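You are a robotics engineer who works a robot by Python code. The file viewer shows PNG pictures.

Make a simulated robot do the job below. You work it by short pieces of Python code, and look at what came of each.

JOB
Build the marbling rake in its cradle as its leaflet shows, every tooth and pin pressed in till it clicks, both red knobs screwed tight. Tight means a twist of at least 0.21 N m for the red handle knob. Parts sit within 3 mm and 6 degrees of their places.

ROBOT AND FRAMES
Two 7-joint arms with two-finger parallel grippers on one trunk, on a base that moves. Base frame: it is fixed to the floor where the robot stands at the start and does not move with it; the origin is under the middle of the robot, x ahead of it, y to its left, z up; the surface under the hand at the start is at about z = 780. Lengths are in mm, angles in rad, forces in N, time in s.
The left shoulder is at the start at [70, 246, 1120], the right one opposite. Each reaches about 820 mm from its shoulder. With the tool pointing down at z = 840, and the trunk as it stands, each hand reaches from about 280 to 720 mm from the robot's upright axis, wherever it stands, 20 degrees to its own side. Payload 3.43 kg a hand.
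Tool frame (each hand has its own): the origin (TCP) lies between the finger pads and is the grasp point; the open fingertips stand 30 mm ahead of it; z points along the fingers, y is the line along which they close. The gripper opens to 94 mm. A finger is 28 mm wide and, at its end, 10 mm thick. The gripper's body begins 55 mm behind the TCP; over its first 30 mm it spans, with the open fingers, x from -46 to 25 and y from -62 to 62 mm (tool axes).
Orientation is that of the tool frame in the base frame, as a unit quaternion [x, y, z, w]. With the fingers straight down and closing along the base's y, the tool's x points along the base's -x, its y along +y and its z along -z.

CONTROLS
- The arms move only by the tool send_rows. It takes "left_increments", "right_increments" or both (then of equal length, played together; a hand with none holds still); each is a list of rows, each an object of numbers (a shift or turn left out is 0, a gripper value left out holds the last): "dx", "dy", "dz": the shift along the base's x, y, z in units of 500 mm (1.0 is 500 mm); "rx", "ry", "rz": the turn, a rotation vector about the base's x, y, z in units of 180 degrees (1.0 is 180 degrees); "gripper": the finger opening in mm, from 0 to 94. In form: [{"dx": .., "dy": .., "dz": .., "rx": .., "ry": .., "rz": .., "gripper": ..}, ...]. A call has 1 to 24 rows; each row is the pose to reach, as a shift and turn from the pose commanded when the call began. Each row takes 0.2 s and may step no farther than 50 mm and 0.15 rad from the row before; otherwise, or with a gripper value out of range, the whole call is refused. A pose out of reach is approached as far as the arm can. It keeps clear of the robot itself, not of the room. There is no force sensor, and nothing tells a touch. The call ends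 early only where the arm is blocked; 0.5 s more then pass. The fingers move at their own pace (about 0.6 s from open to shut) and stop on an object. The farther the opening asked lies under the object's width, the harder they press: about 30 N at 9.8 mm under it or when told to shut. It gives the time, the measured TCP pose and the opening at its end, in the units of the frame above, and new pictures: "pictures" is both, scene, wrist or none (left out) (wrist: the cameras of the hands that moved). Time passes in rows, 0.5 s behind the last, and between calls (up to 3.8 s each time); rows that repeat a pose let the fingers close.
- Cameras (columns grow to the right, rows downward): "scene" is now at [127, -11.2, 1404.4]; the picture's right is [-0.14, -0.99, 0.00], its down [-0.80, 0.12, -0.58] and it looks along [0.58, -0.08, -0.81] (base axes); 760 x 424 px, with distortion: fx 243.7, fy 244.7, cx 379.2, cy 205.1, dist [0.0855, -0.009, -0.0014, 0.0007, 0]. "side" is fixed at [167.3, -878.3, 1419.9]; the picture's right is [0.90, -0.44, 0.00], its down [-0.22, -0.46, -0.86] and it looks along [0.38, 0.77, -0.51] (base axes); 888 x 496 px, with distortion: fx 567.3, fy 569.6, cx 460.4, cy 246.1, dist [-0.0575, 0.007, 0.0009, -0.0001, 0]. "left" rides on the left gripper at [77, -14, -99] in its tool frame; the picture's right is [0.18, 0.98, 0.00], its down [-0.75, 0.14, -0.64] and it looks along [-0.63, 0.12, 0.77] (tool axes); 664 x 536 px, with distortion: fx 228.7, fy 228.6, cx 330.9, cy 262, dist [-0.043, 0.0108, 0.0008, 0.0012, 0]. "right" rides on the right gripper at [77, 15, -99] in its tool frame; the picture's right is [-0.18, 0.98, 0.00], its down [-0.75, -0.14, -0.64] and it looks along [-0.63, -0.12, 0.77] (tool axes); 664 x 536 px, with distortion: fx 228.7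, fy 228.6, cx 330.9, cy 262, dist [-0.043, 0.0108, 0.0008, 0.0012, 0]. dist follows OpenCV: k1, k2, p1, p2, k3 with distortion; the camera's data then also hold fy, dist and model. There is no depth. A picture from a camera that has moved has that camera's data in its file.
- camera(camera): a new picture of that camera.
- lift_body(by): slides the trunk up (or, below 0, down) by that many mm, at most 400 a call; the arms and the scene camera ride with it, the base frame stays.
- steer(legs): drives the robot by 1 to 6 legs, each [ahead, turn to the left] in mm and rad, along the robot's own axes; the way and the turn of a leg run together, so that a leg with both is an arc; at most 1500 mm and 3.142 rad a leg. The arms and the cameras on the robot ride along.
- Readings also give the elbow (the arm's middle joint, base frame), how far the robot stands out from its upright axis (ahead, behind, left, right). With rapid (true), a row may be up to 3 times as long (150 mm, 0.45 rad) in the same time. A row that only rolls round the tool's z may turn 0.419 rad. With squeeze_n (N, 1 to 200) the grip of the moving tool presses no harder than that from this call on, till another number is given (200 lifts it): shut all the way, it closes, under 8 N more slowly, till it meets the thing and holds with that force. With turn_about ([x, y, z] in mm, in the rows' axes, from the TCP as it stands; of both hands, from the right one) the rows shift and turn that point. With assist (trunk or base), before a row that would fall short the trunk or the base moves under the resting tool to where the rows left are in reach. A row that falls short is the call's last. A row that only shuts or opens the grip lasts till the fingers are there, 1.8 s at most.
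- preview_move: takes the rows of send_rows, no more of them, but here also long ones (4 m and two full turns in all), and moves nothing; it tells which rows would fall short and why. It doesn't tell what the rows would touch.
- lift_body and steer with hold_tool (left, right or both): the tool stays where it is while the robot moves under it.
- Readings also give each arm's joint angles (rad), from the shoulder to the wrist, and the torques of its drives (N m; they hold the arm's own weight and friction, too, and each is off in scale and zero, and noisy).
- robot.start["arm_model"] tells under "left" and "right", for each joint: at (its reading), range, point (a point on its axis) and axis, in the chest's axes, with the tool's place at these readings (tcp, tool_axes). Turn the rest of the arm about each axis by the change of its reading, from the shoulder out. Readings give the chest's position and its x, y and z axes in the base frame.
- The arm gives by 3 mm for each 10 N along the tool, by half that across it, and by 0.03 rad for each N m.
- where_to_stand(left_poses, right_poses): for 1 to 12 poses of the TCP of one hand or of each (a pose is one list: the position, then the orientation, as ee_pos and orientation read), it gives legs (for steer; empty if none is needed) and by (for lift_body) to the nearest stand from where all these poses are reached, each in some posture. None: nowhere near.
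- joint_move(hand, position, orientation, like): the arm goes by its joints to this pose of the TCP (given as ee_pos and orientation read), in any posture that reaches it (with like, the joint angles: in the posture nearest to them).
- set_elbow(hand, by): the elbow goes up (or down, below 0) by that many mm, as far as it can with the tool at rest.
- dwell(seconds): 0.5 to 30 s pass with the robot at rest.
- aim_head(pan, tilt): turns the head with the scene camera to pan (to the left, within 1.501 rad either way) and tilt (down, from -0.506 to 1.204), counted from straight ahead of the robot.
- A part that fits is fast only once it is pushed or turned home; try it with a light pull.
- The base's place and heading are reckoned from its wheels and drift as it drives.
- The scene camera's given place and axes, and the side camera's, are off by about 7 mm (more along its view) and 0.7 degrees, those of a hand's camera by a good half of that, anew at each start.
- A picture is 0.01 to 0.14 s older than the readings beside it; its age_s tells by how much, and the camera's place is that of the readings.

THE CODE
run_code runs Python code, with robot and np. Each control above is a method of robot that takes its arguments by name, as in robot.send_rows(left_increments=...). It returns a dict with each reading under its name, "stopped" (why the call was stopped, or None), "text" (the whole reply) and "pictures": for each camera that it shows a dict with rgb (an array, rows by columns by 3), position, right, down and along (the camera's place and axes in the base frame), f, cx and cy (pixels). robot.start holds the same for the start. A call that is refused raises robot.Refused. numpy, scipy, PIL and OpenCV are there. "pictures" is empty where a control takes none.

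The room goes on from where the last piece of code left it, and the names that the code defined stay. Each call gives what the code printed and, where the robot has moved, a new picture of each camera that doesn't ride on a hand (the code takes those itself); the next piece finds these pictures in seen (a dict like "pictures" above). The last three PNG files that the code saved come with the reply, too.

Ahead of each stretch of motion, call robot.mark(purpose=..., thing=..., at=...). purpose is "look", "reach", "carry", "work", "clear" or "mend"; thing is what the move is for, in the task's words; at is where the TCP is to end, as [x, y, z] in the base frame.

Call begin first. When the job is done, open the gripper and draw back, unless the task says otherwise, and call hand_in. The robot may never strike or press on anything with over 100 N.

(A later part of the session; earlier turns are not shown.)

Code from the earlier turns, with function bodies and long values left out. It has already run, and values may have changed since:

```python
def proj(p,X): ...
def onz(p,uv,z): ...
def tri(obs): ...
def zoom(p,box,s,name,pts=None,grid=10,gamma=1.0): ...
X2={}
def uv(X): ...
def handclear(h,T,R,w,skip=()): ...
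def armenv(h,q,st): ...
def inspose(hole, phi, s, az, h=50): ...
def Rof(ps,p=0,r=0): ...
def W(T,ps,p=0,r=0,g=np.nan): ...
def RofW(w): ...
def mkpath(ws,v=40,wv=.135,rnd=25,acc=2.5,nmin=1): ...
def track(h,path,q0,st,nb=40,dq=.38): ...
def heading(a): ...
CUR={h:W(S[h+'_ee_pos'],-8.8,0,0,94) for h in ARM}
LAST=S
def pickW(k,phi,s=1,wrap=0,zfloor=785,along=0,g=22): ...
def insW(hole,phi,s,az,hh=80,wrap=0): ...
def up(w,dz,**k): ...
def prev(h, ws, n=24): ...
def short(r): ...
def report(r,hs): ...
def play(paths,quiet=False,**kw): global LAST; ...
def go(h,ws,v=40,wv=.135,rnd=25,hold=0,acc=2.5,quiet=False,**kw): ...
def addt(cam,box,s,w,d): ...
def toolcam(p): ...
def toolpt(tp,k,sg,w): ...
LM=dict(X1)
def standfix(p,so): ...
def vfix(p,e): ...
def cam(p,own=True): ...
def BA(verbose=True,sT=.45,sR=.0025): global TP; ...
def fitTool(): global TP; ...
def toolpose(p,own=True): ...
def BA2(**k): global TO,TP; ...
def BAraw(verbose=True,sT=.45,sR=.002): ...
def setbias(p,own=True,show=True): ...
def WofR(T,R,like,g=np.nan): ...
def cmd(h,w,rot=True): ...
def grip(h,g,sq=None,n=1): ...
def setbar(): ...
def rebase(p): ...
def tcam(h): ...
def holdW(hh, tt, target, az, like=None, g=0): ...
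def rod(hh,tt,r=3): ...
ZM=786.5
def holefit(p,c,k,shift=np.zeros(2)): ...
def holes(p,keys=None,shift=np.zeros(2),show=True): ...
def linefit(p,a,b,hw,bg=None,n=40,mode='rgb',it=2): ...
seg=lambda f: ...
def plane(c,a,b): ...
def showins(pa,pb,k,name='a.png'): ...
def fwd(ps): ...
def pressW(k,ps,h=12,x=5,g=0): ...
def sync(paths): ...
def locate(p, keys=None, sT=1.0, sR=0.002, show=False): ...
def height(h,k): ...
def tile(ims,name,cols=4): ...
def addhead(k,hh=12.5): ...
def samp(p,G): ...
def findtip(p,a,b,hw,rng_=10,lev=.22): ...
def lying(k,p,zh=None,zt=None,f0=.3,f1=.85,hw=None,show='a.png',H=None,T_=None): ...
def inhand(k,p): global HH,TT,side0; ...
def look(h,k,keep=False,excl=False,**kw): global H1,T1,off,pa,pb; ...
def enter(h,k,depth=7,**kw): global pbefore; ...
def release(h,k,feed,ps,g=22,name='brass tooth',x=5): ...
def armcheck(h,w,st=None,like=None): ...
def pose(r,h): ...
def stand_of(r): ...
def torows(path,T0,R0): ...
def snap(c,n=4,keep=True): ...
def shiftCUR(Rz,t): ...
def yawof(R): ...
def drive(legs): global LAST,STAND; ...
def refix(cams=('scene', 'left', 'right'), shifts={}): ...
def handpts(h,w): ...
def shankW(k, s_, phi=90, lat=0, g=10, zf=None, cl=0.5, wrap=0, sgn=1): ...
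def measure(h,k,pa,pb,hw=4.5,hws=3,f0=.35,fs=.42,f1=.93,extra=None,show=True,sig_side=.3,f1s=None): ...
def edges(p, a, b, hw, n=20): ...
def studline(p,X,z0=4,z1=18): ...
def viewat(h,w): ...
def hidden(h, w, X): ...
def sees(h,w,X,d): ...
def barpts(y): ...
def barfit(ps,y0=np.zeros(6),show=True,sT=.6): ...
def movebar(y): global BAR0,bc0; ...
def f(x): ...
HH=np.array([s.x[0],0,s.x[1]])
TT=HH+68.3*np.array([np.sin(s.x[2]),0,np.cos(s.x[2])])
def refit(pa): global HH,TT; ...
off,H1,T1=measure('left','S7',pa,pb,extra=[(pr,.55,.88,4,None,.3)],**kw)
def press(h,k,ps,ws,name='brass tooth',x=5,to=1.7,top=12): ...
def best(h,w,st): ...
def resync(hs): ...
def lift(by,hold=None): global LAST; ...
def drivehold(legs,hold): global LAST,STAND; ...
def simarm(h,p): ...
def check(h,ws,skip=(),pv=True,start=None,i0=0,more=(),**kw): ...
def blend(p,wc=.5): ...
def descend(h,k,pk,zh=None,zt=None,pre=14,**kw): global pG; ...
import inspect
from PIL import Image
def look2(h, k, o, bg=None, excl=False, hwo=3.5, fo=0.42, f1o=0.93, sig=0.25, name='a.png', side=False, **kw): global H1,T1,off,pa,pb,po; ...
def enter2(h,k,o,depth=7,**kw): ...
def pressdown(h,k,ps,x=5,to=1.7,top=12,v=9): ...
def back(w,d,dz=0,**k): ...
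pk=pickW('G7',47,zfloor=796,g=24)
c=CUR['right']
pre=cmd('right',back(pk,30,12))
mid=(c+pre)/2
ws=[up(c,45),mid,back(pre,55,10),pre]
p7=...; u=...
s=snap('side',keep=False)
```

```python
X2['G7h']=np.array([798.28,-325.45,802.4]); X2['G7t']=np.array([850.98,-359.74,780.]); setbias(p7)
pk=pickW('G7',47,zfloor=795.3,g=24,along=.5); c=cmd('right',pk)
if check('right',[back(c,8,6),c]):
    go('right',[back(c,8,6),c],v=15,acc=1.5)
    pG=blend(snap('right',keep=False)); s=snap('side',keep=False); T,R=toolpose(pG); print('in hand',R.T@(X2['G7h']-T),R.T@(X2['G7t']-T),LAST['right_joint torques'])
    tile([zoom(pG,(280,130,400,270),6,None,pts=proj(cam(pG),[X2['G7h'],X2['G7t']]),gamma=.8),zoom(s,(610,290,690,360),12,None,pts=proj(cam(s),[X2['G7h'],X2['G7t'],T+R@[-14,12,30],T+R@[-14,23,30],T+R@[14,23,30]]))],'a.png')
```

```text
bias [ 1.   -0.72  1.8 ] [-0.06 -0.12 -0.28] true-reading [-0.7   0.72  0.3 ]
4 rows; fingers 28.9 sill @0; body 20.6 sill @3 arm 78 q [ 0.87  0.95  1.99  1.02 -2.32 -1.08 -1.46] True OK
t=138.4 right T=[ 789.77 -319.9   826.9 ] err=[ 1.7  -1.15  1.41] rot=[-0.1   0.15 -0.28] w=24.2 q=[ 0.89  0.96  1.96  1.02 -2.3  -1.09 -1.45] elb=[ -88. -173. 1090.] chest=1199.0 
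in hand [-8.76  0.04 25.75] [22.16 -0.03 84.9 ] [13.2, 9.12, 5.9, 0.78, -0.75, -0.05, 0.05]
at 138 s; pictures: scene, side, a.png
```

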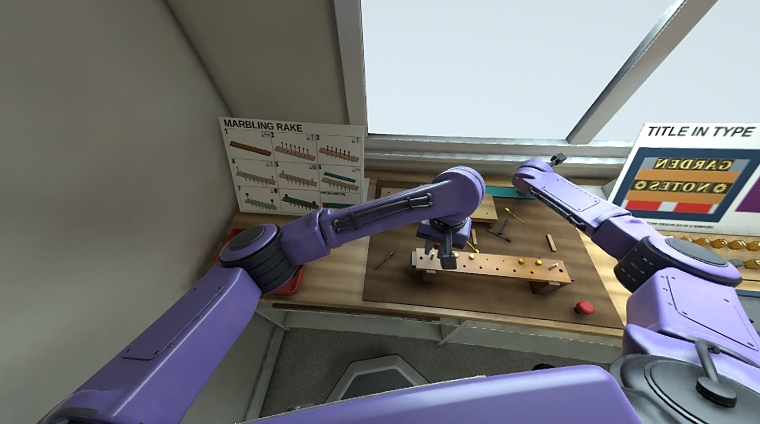

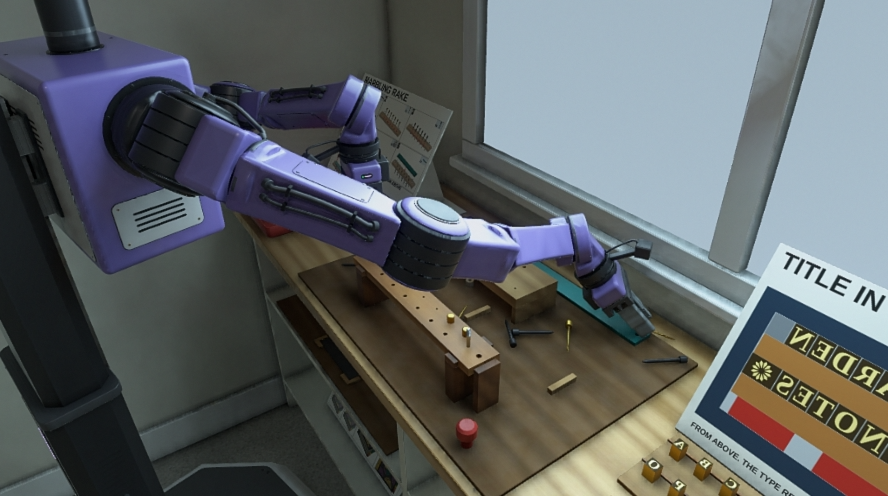

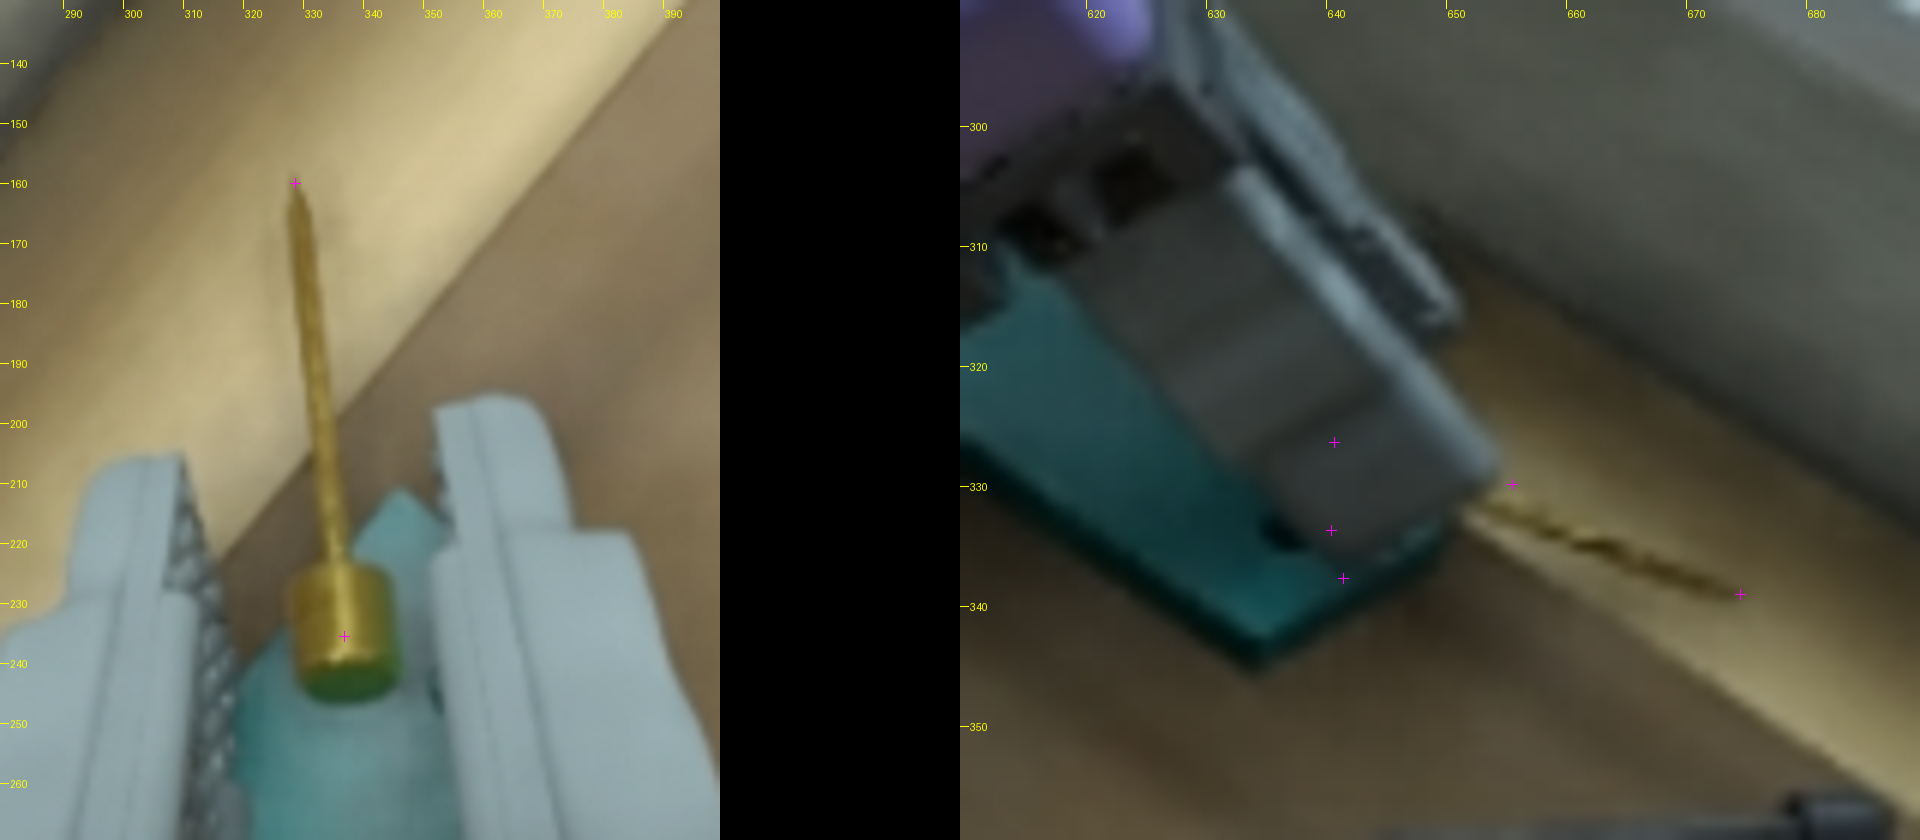

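```python
grip('right',0,15)
inhand('G7',pG)
p=snap('right',keep=False); T,R=toolpose(p); zoom(p,(280,130,400,270),6,'a.png',pts=proj(cam(p),[T+R@HH,T+R@TT]))
iw=cmd('right',holdW(HH,TT,LM['S5']+[0,0,9],35)); print(iw)
c=CUR['right']; w1=back(c,8,22); w2=back(c,75,25); mid=(w2+iw)/2; mid[2]=985; mid[3]=70; mid[4]=-18
ws=[w1,w2,mid,up(iw,40),iw]; check('right',ws,i0=2)
```

```text
t=139.3 right T=[ 789.87 -319.89  827.  ] err=[ 1.8  -1.15  1.51] rot=[-0.11  0.11 -0.31] w=10.9 q=[ 0.89  0.96  1.96  1.02 -2.3  -1.09 -1.45] elb=[ -88. -173. 1090.] chest=1199.0 
in hand [-8.76  0.   25.75] [22.16  0.   84.9 ] angle 27.600162881321218
[ 446.6  -219.51  964.14   35.21   27.56    0.15    0.  ]
23 rows; fingers 30.5 sill @2; body 64.0 sill @2 held [5, 25, 37, 34, 53, 75, 88, 94, 99, 105, 109, 112, 97, 80, 64, 56, 45, 35, 33, 41, 36, 15, 7] arm 85 q [ 1.03  2.11  1.72  2.48 -1.45 -0.8   0.24] False row 20, 21 (row 20: joint 4 at its end (1 is at the shoulder); short by 8.0 mm and 0.052 rad; the last pose is in reach with
at 139 s; pictures: scene, side, a.png
```

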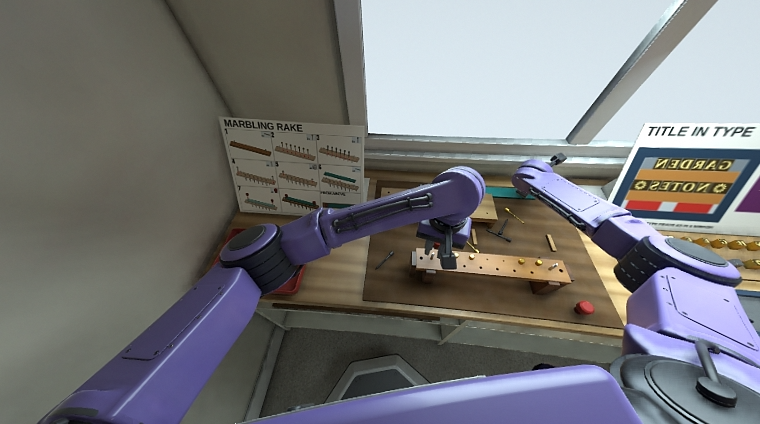

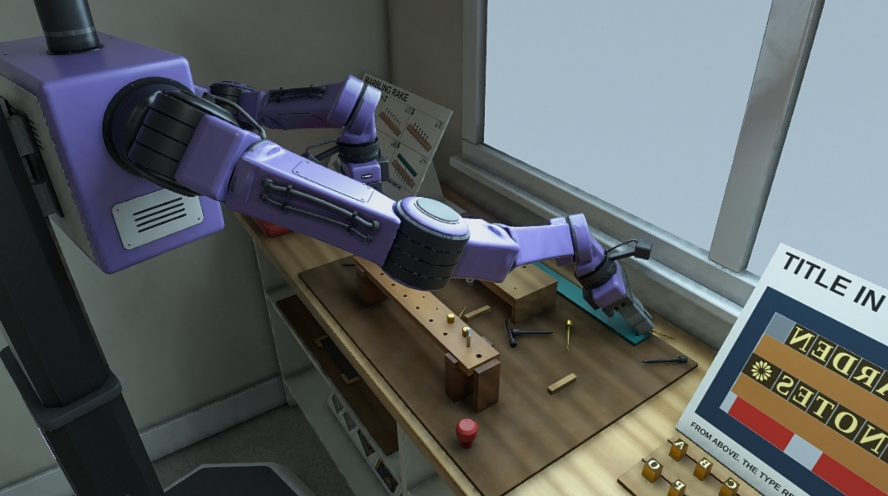

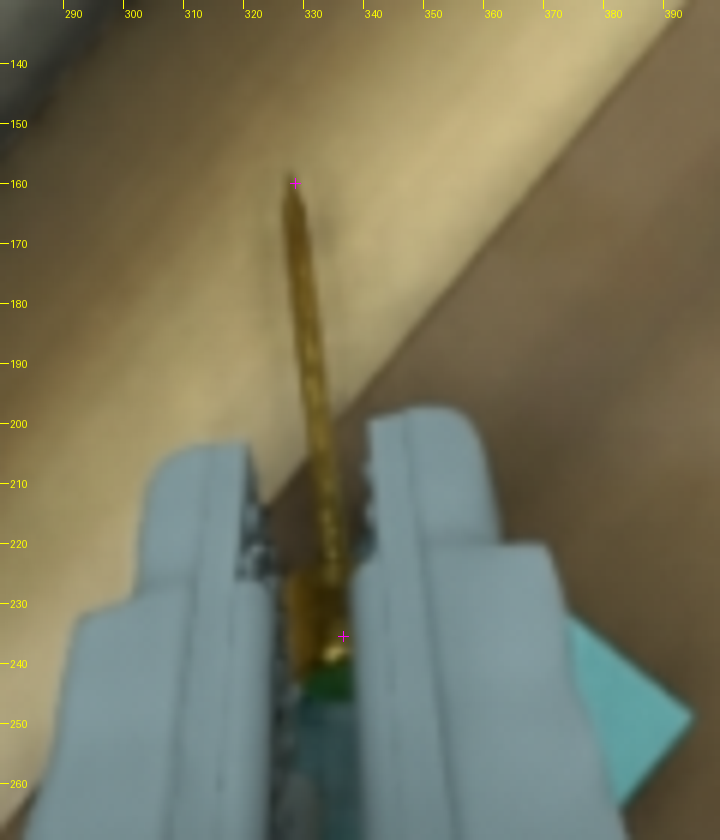

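```python
for az in (45,55,65,75):
    iw=cmd('right',holdW(HH,TT,LM['S5']+[0,0,9],az))
    mid=(w2+iw)/2; mid[2]=975; mid[3]=az+30; mid[4]=-15
    ws=[w1,w2,mid,up(iw,35),iw]; print(az); check('right',ws,i0=2,more=[up(iw,-37),up(iw,0),pressW('S5',az,60),pressW('S5',az,2)])
```

```text
45
22 rows; fingers 30.2 sill @2; body 63.1 sill @2 held [5, 25, 38, 34, 53, 76, 84, 88, 93, 97, 102, 104, 92, 73, 58, 49, 37, 28, 34, 33, 15, 7] arm 84 q [ 0.97  2.13  1.77  2.47 -1.3  -0.77 -0.05] True OK
55
21 rows; fingers 30.0 sill @2; body 62.5 sill @2 held [5, 25, 38, 34, 55, 79, 86, 91, 96, 101, 105, 98, 79, 61, 52, 39, 29, 34, 33, 15, 7] arm 84 q [ 0.98  2.1   1.77  2.4  -1.12 -0.83 -0.34] True OK
65
20 rows; fingers 29.8 sill @2; body 62.0 sill @2 held [5, 25, 38, 35, 57, 82, 88, 94, 100, 105, 102, 84, 66, 55, 42, 30, 34, 33, 15, 7] arm 84 q [ 0.98  2.06  1.79  2.34 -0.97 -0.92 -0.56] True OK
75
19 rows; fingers 29.7 sill @2; body 61.7 sill @2 held [4, 24, 39, 35, 60, 85, 91, 98, 105, 101, 89, 71, 58, 44, 31, 34, 33, 15, 7] arm 84 q [ 0.97  2.01  1.82  2.27 -0.86 -1.02 -0.74] True OK
at 139 s; pictures: scene, side
```

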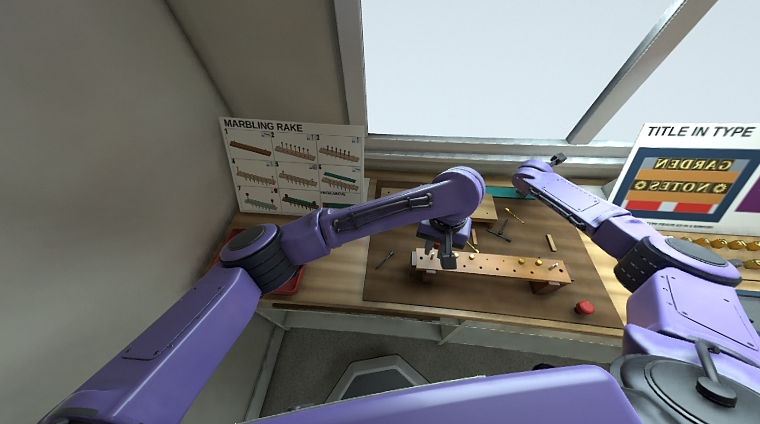

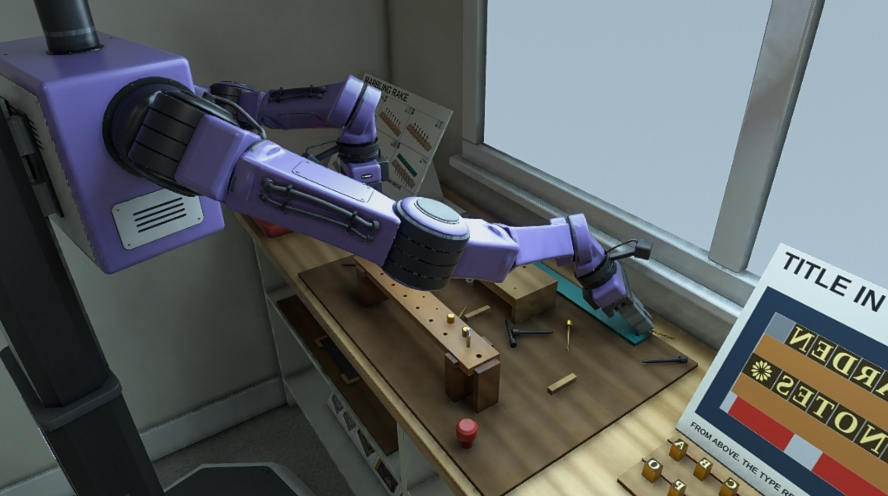

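```python
az=52; iw=cmd('right',holdW(HH,TT,LM['S5']+[0,0,9],az))
mid=(w2+iw)/2; mid[2]=975; mid[3]=az+30; mid[4]=-15
ws=[w1,w2,mid,up(iw,35),iw]
if check('right',ws,i0=2):
    robot.mark(purpose='carry',thing='brass tooth to its hole in the bar',at=iw[:3].tolist())
    go('right',ws)
    look2('right','S5','left',f0=.45,fo=.45)
```

```text
21 rows; fingers 30.4 sill @2; body 63.6 sill @2 held [5, 25, 37, 35, 56, 80, 86, 90, 95, 100, 105, 99, 79, 61, 52, 40, 29, 33, 33, 15, 7] arm 84 q [ 0.98  2.11  1.77  2.42 -1.17 -0.81 -0.26] True OK
t=144.0 right T=[ 451.97 -222.72  967.  ] err=[0.77 0.35 2.86] rot=[-0.12  0.11  0.12] w=10.8 q=[ 1.06  2.1   1.71  2.42 -1.18 -0.86 -0.23] elb=[-328. -274. 1266.] chest=1200.3 
bias [ 1.4  -1.12  1.88] [0.05 0.03 0.25] true-reading [ 0.63 -1.47 -0.98]
holes 13 10
right shift px [-0.07  0.01] [-0.2   0.02] fit 0.07 width 4.6 hole res [ 0.04 -0.06]
left shift px [-0.57 -0.7 ] [-0.82 -1.01] fit 0.21 width 3.9 hole res [-0.06  0.03]
tip shift [-0.48 -1.06] head shift [-0.19 -0.38] sd [0.24 0.34] tip-hole [-0.46 -1.21  9.08] lean deg [-0.4  -0.47]
at 144 s; pictures: scene, side, a.png
```

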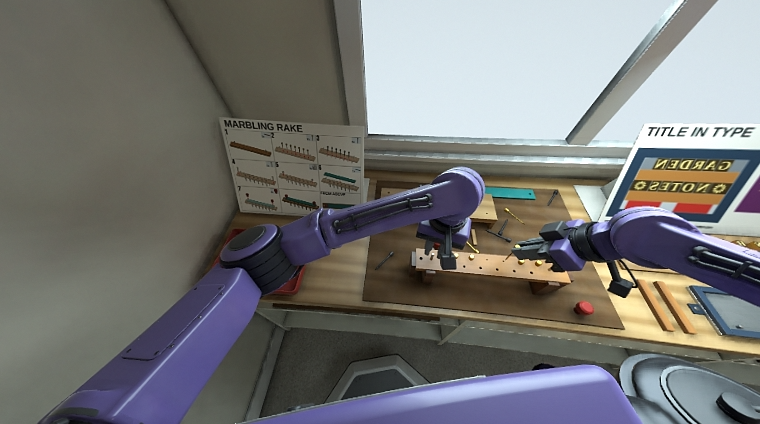

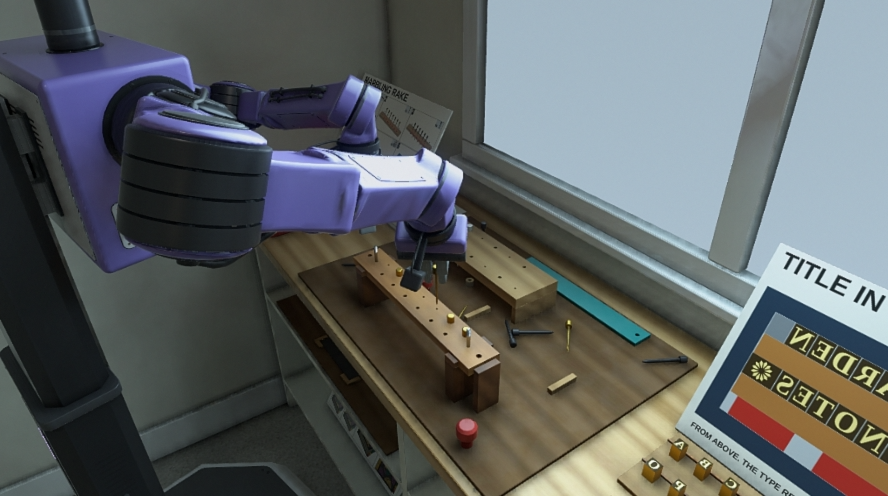

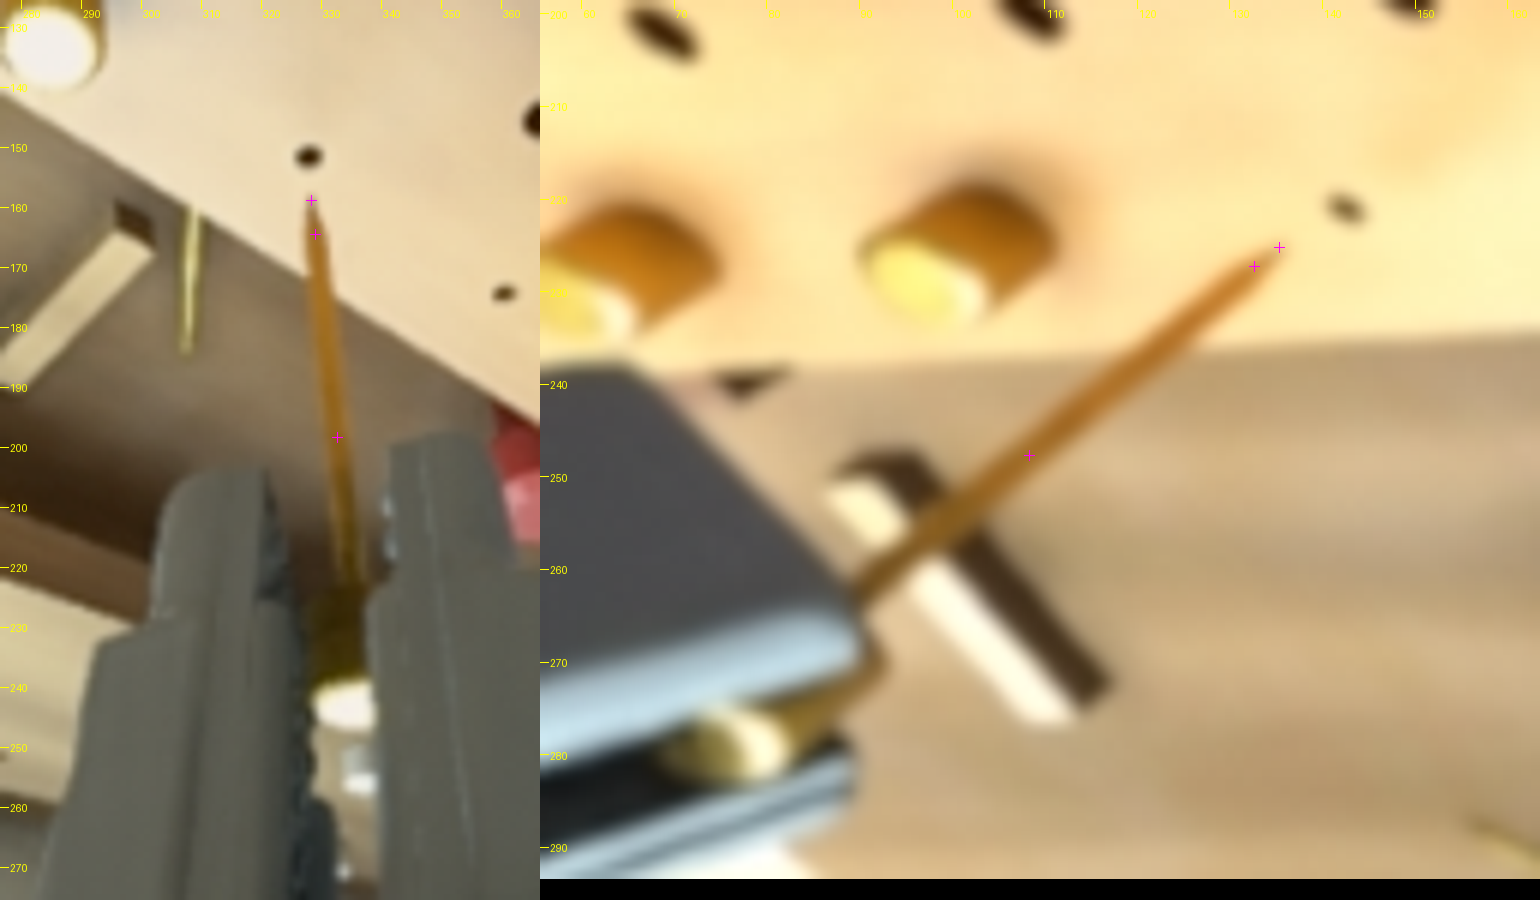

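```python
ok=enter2('right','S5','left',f0=.45,fo=.45,name='b.png')
if ok:
    ws,top=release('right','S5',28+off[2],45,g=24); print(top)
    p1=snap('right',keep=False); p2=snap('left',keep=False)
    tile([zoom(p1,(260,130,420,280),5,None),zoom(p2,(50,190,170,300),6.5,None)],'a.png')
```

```text
t=146.1 right T=[ 451.66 -221.42  948.7 ] err=[-0.01  0.43  0.64] rot=[-0.27  0.15  0.11] w=10.8 q=[ 1.05  2.07  1.67  2.41 -1.25 -0.82 -0.22] elb=[-320. -273. 1260.] chest=1200.3 
bias [ 0.7  -0.55  1.63] [-0.08 -0.04  0.23] true-reading [ 0.71 -0.98  0.98]
holes 12 9
right shift px [ 0.25 -0.03] [-0.09  0.01] fit 0.06 width 4.2 hole res [0. 0.]
left shift px [-0.24 -0.29] [0.12 0.14] fit 0.08 width 3.7 hole res [0. 0.]
tip shift [0.15 0.05] head shift [-0.32 -0.05] sd [0.3 0.4] tip-hole [-0.44  0.43 -7.28] lean deg [ 0.08 -0.52]
entered
clear ((np.float64(12.9), 'hS6'), (np.float64(63.8), 'stud2'))
t=148.0 right T=[ 452.86 -221.81  929.1 ] err=[1.19 0.05 1.76] rot=[-0.08  0.27  0.16] w=23.7 q=[ 1.03  2.03  1.62  2.39 -1.33 -0.75 -0.22] elb=[-308. -279. 1254.] chest=1200.3 
8 rows; fingers 6.0 tmp @7; body 91.0 tmp @7 arm 152 q [ 0.86  1.68  2.07  2.3  -1.17 -1.63  0.59] True OK
47.0
at 148 s; pictures: scene, side, b.png, a.png
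```

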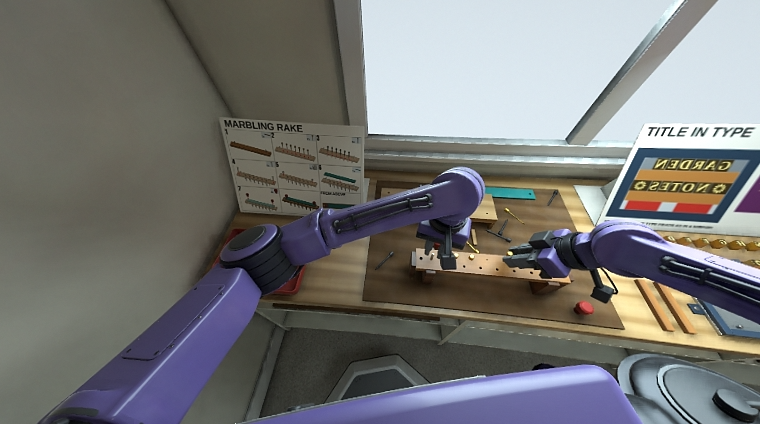

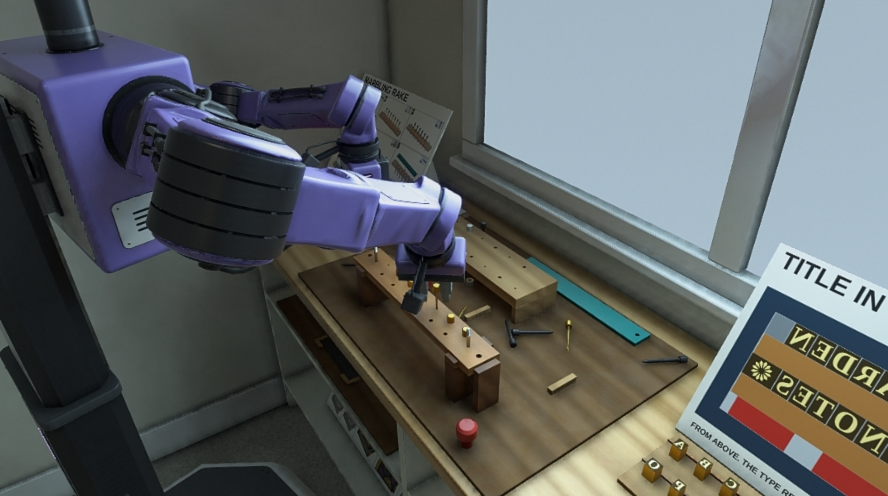

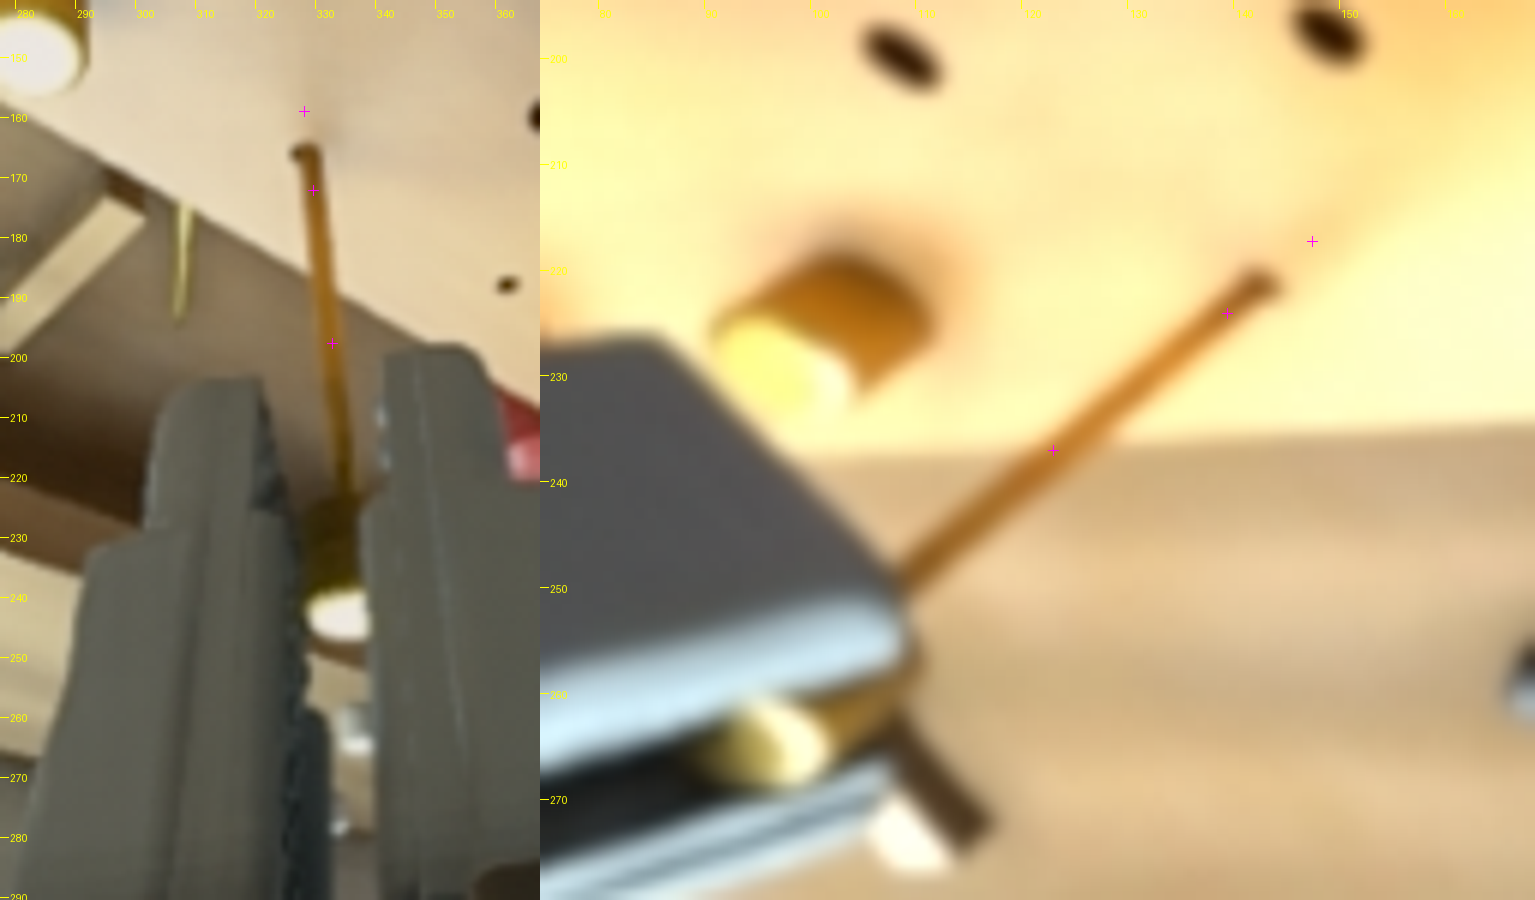

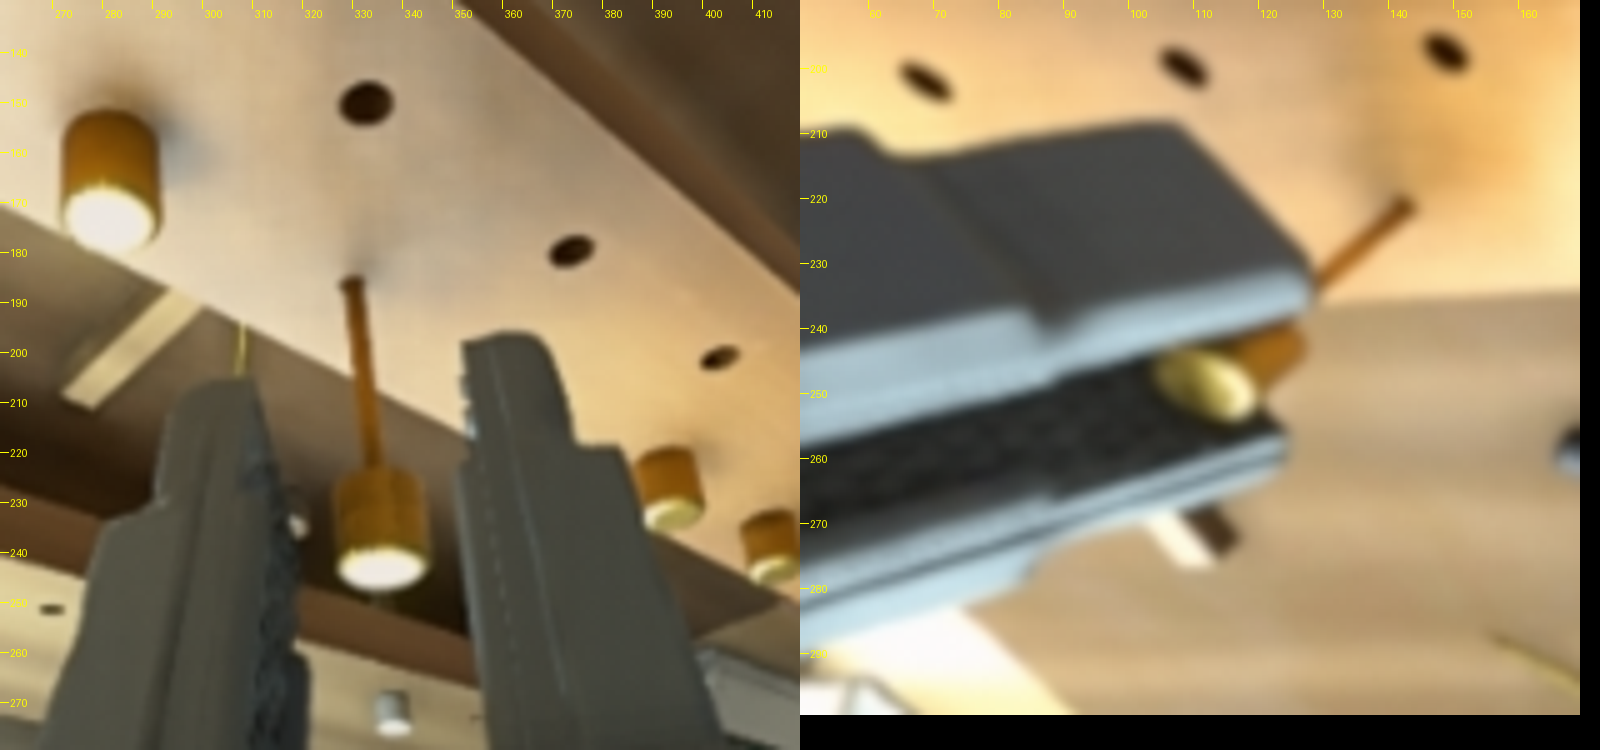

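```python
p=press('right','S5',45,ws)
p2=snap('left',keep=False)
tile([zoom(p,(260,130,420,280),5,None),zoom(p2,(50,190,170,300),6.5,None)],'a.png')
for phi in (62,67,72,77):
    pk=pickW('G6',phi,zfloor=ZM,g=24); print(phi,pk,handclear('right',pk[:3],RofW(pk),24))
```

```text
bias [ 1.4  -0.24  1.96] [-0.04  0.06 -0.22] true-reading [ 0.3  -0.92  0.01]
cmd tip -0.26  seen tip 12.09  reading 11.9 n=8 tq [0.0, 3.59, -0.2, 0.76, 0.91, 0.54, 0.15]
62 [ 697.36 -251.88  820.06   45.62  -28.      0.     24.  ] ((np.float64(17.9), 'rack'), (np.float64(5.7), 'rack'))
67 [ 696.07 -253.69  820.09   45.62  -23.      0.     24.  ] ((np.float64(22.1), 'rack'), (np.float64(9.8), 'rack'))
72 [ 694.78 -255.49  819.86   45.62  -18.      0.     24.  ] ((np.float64(25.7), 'rack'), (np.float64(15.0), 'rack'))
77 [ 693.59 -257.15  819.38   45.62  -13.      0.     24.  ] ((np.float64(29.3), 'rack'), (np.float64(19.7), 'rack'))
at 152 s; pictures: scene, side, a.png
```

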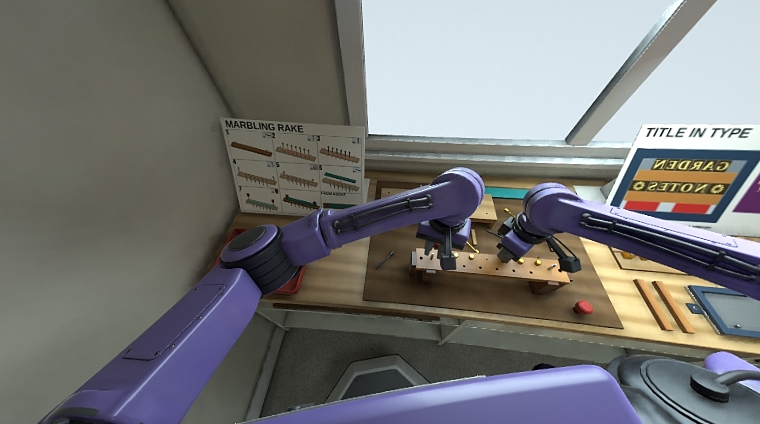

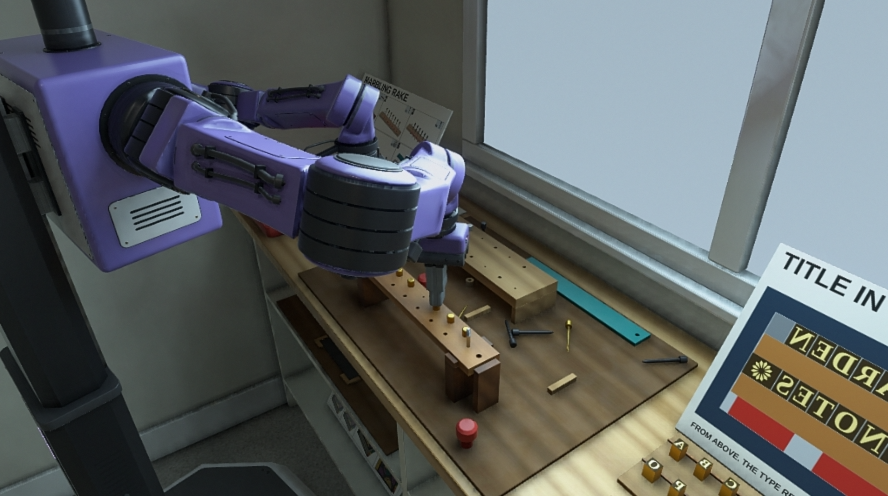

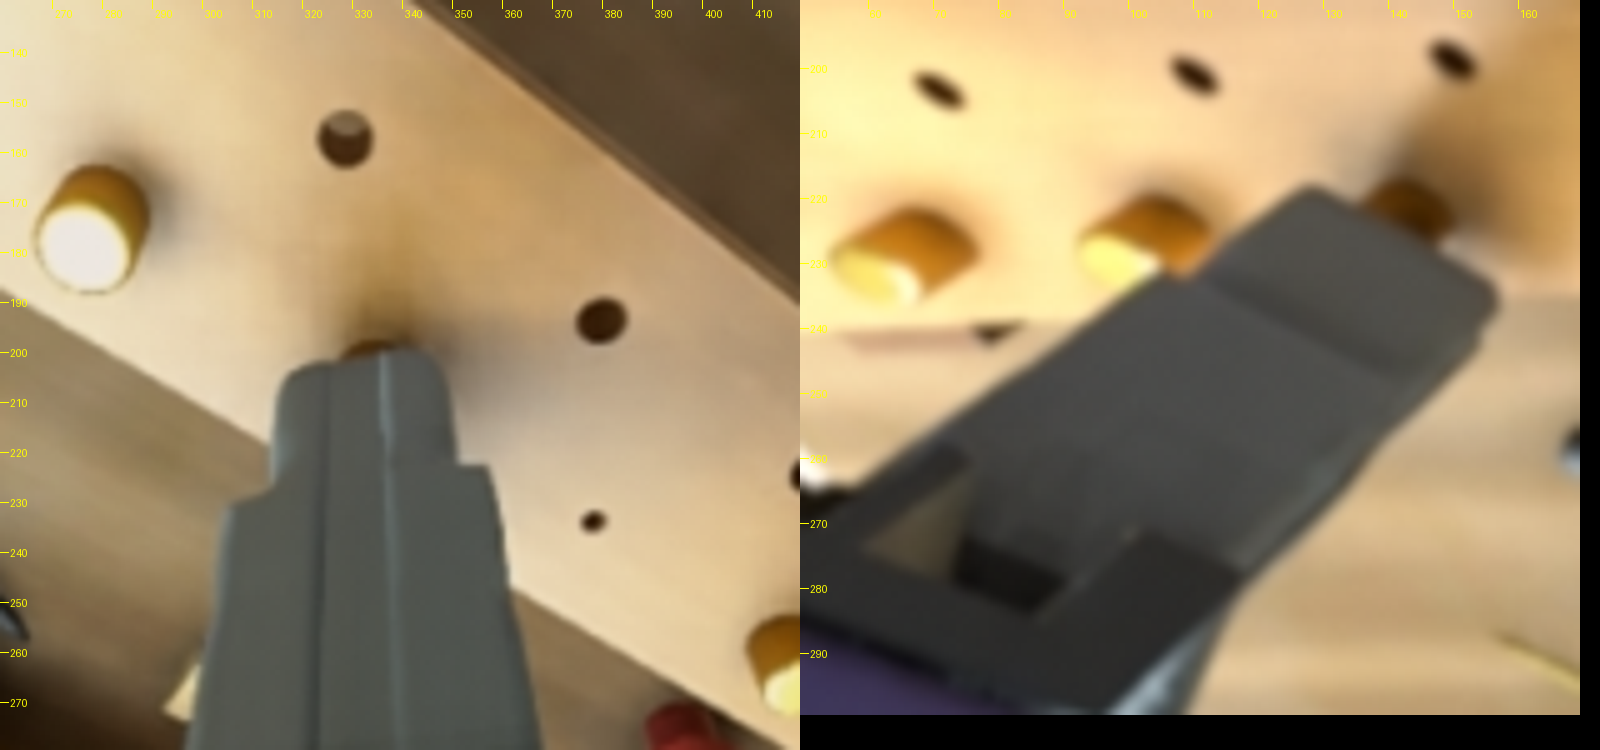

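```python
pk=pickW('G6',68,zfloor=ZM,g=21); c=CUR['right']; pre=cmd('right',up(pk,32))
mid=(c+pre)/2; mid[2]=950; mid[6]=21
ws=[up(c,40),mid,up(pre,50),pre]
if check('right',ws,i0=3,more=[pk]):
    robot.mark(purpose='reach',thing='brass tooth',at=pk[:3].tolist())
    go('right',ws)
    p6=blend(snap('right',keep=False)); lying('G6',p6,show='a.png'); setbias(p6); Image.fromarray(p6['rgb']).resize((1328,1072),Image.LANCZOS).save('b.png')
```

```text
11 rows; fingers 31.7 rack @10; body 39.8 frame @9 arm 40 q [ 1.07  0.71  2.04  0.71 -1.42 -2.08  0.1 ] True OK
t=154.9 right T=[ 695.38 -252.35  853.5 ] err=[0.98 1.46 3.4 ] rot=[-0.26  0.06 -0.22] w=21.0 q=[ 1.06  0.72  2.07  0.75 -1.42 -2.12  0.13] elb=[ -38. -114. 1099.] chest=1201.8 
G6 head moved [ 1.12 -0.37] tip [-2.93 -0.49] fit 0.21 width 2.8
bias [0.64 0.73 2.75] [-0.26  0.06 -0.22] true-reading [-0.34 -0.73 -0.65]
at 155 s; pictures: scene, side, a.png, b.png
```

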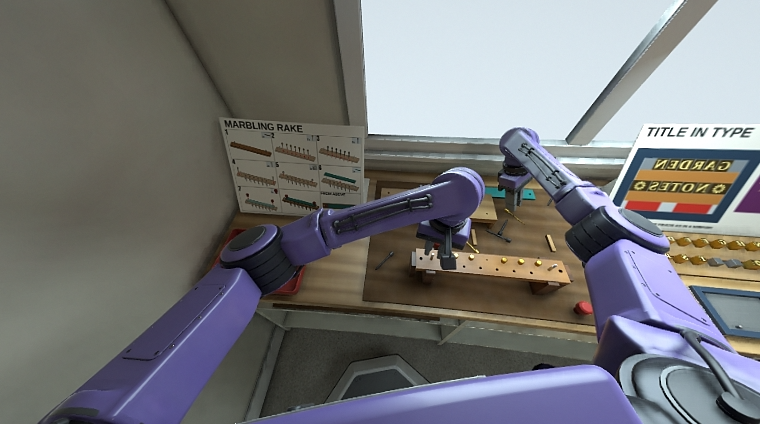

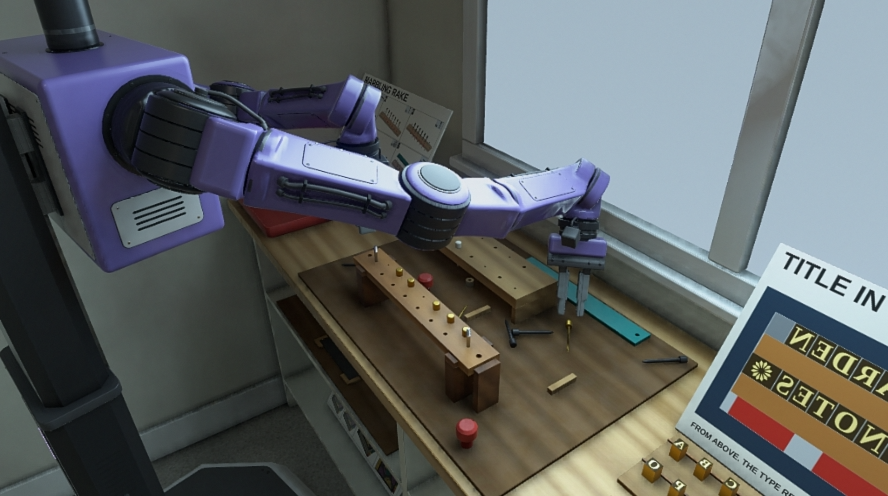

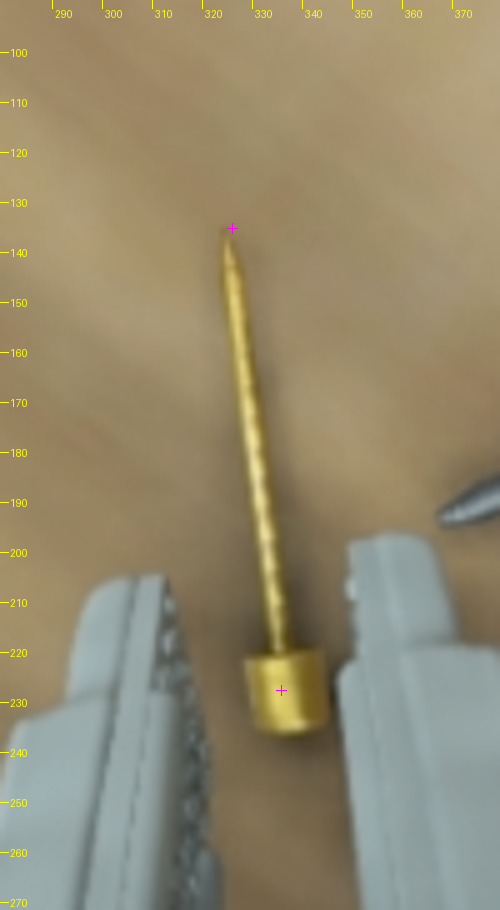

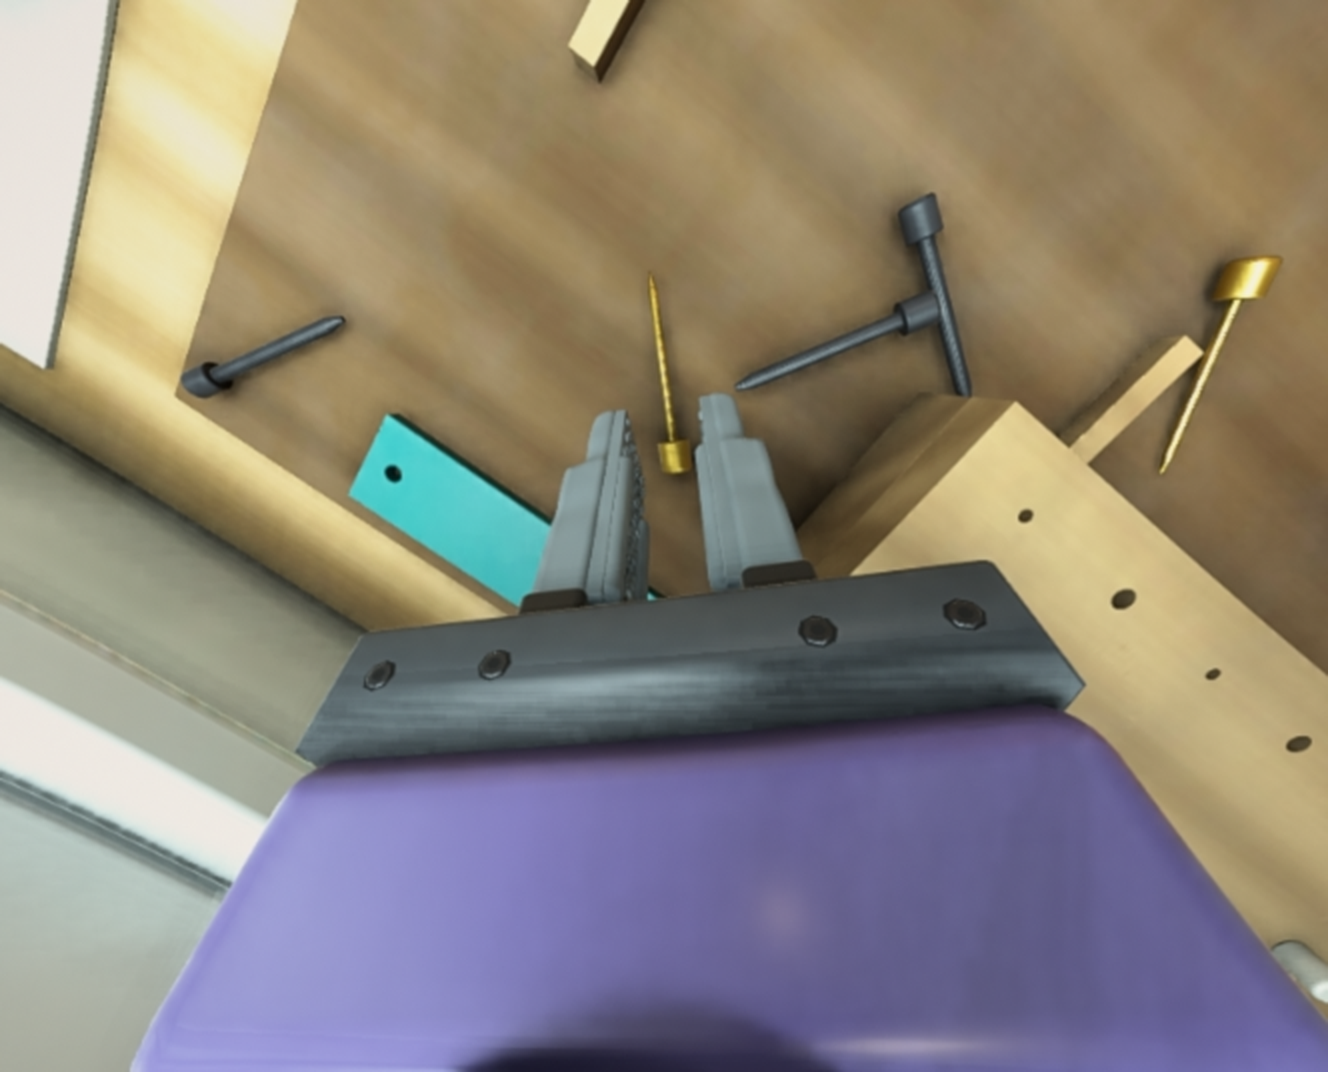

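```python
def mark_tooth(k,p,uh,ut,zh=None,zt=None):
    black=k[0]=='K'; c=cam(p); H=onz(c,np.array(uh,float),ZM+5.5 if zh is None else zh); T_=onz(c,np.array(ut,float),(ZM+(2.7 if black else 1.2)) if zt is None else zt)
    print(k,'head moved',(H-X2[k+'h'])[:2],'tip',(T_-X2[k+'t'])[:2],'length',np.linalg.norm(H-T_).round(1)); X2[k+'h']=H; X2[k+'t']=H+68*(T_-H)/np.linalg.norm(T_-H)
mark_tooth('G6',p6,(336.8,227.9),(324.9,136))
pk=pickW('G6',68,zfloor=ZM-.3,g=21); c=cmd('right',pk)
if check('right',[up(c,14),c]):
    go('right',[up(c,14),c],v=15,acc=1.5)
    pG=blend(snap('right',keep=False)); T,R=toolpose(pG); print('in hand',R.T@(X2['G6h']-T),R.T@(X2['G6t']-T),LAST['right_joint torques'])
    zoom(pG,(280,100,400,270),6,'a.png',pts=proj(cam(pG),[X2['G6h'],X2['G6t']]),gamma=.8)
```

```text
G6 head moved [-0.37  0.66] tip [ 0.9  -0.19] length 67.9
3 rows; fingers 23.6 rack @2; body 8.2 rack @2 arm 37 q [ 1.05  0.63  2.05  0.56 -1.51 -1.97  0.01] True OK
t=156.2 right T=[ 696.9  -253.93  821.5 ] err=[0.96 0.57 4.49] rot=[-0.2   0.09 -0.03] w=21.0 q=[ 1.07  0.63  2.03  0.56 -1.48 -1.98  0.02] elb=[ -35.  -92. 1093.] chest=1200.5 
in hand [-9.7   0.24 26.61] [51.63  0.46 55.99] [14.87, 4.61, 2.91, 1.32, -0.03, -0.04, 0.01]
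at 156 s; pictures: scene, side, a.png
```

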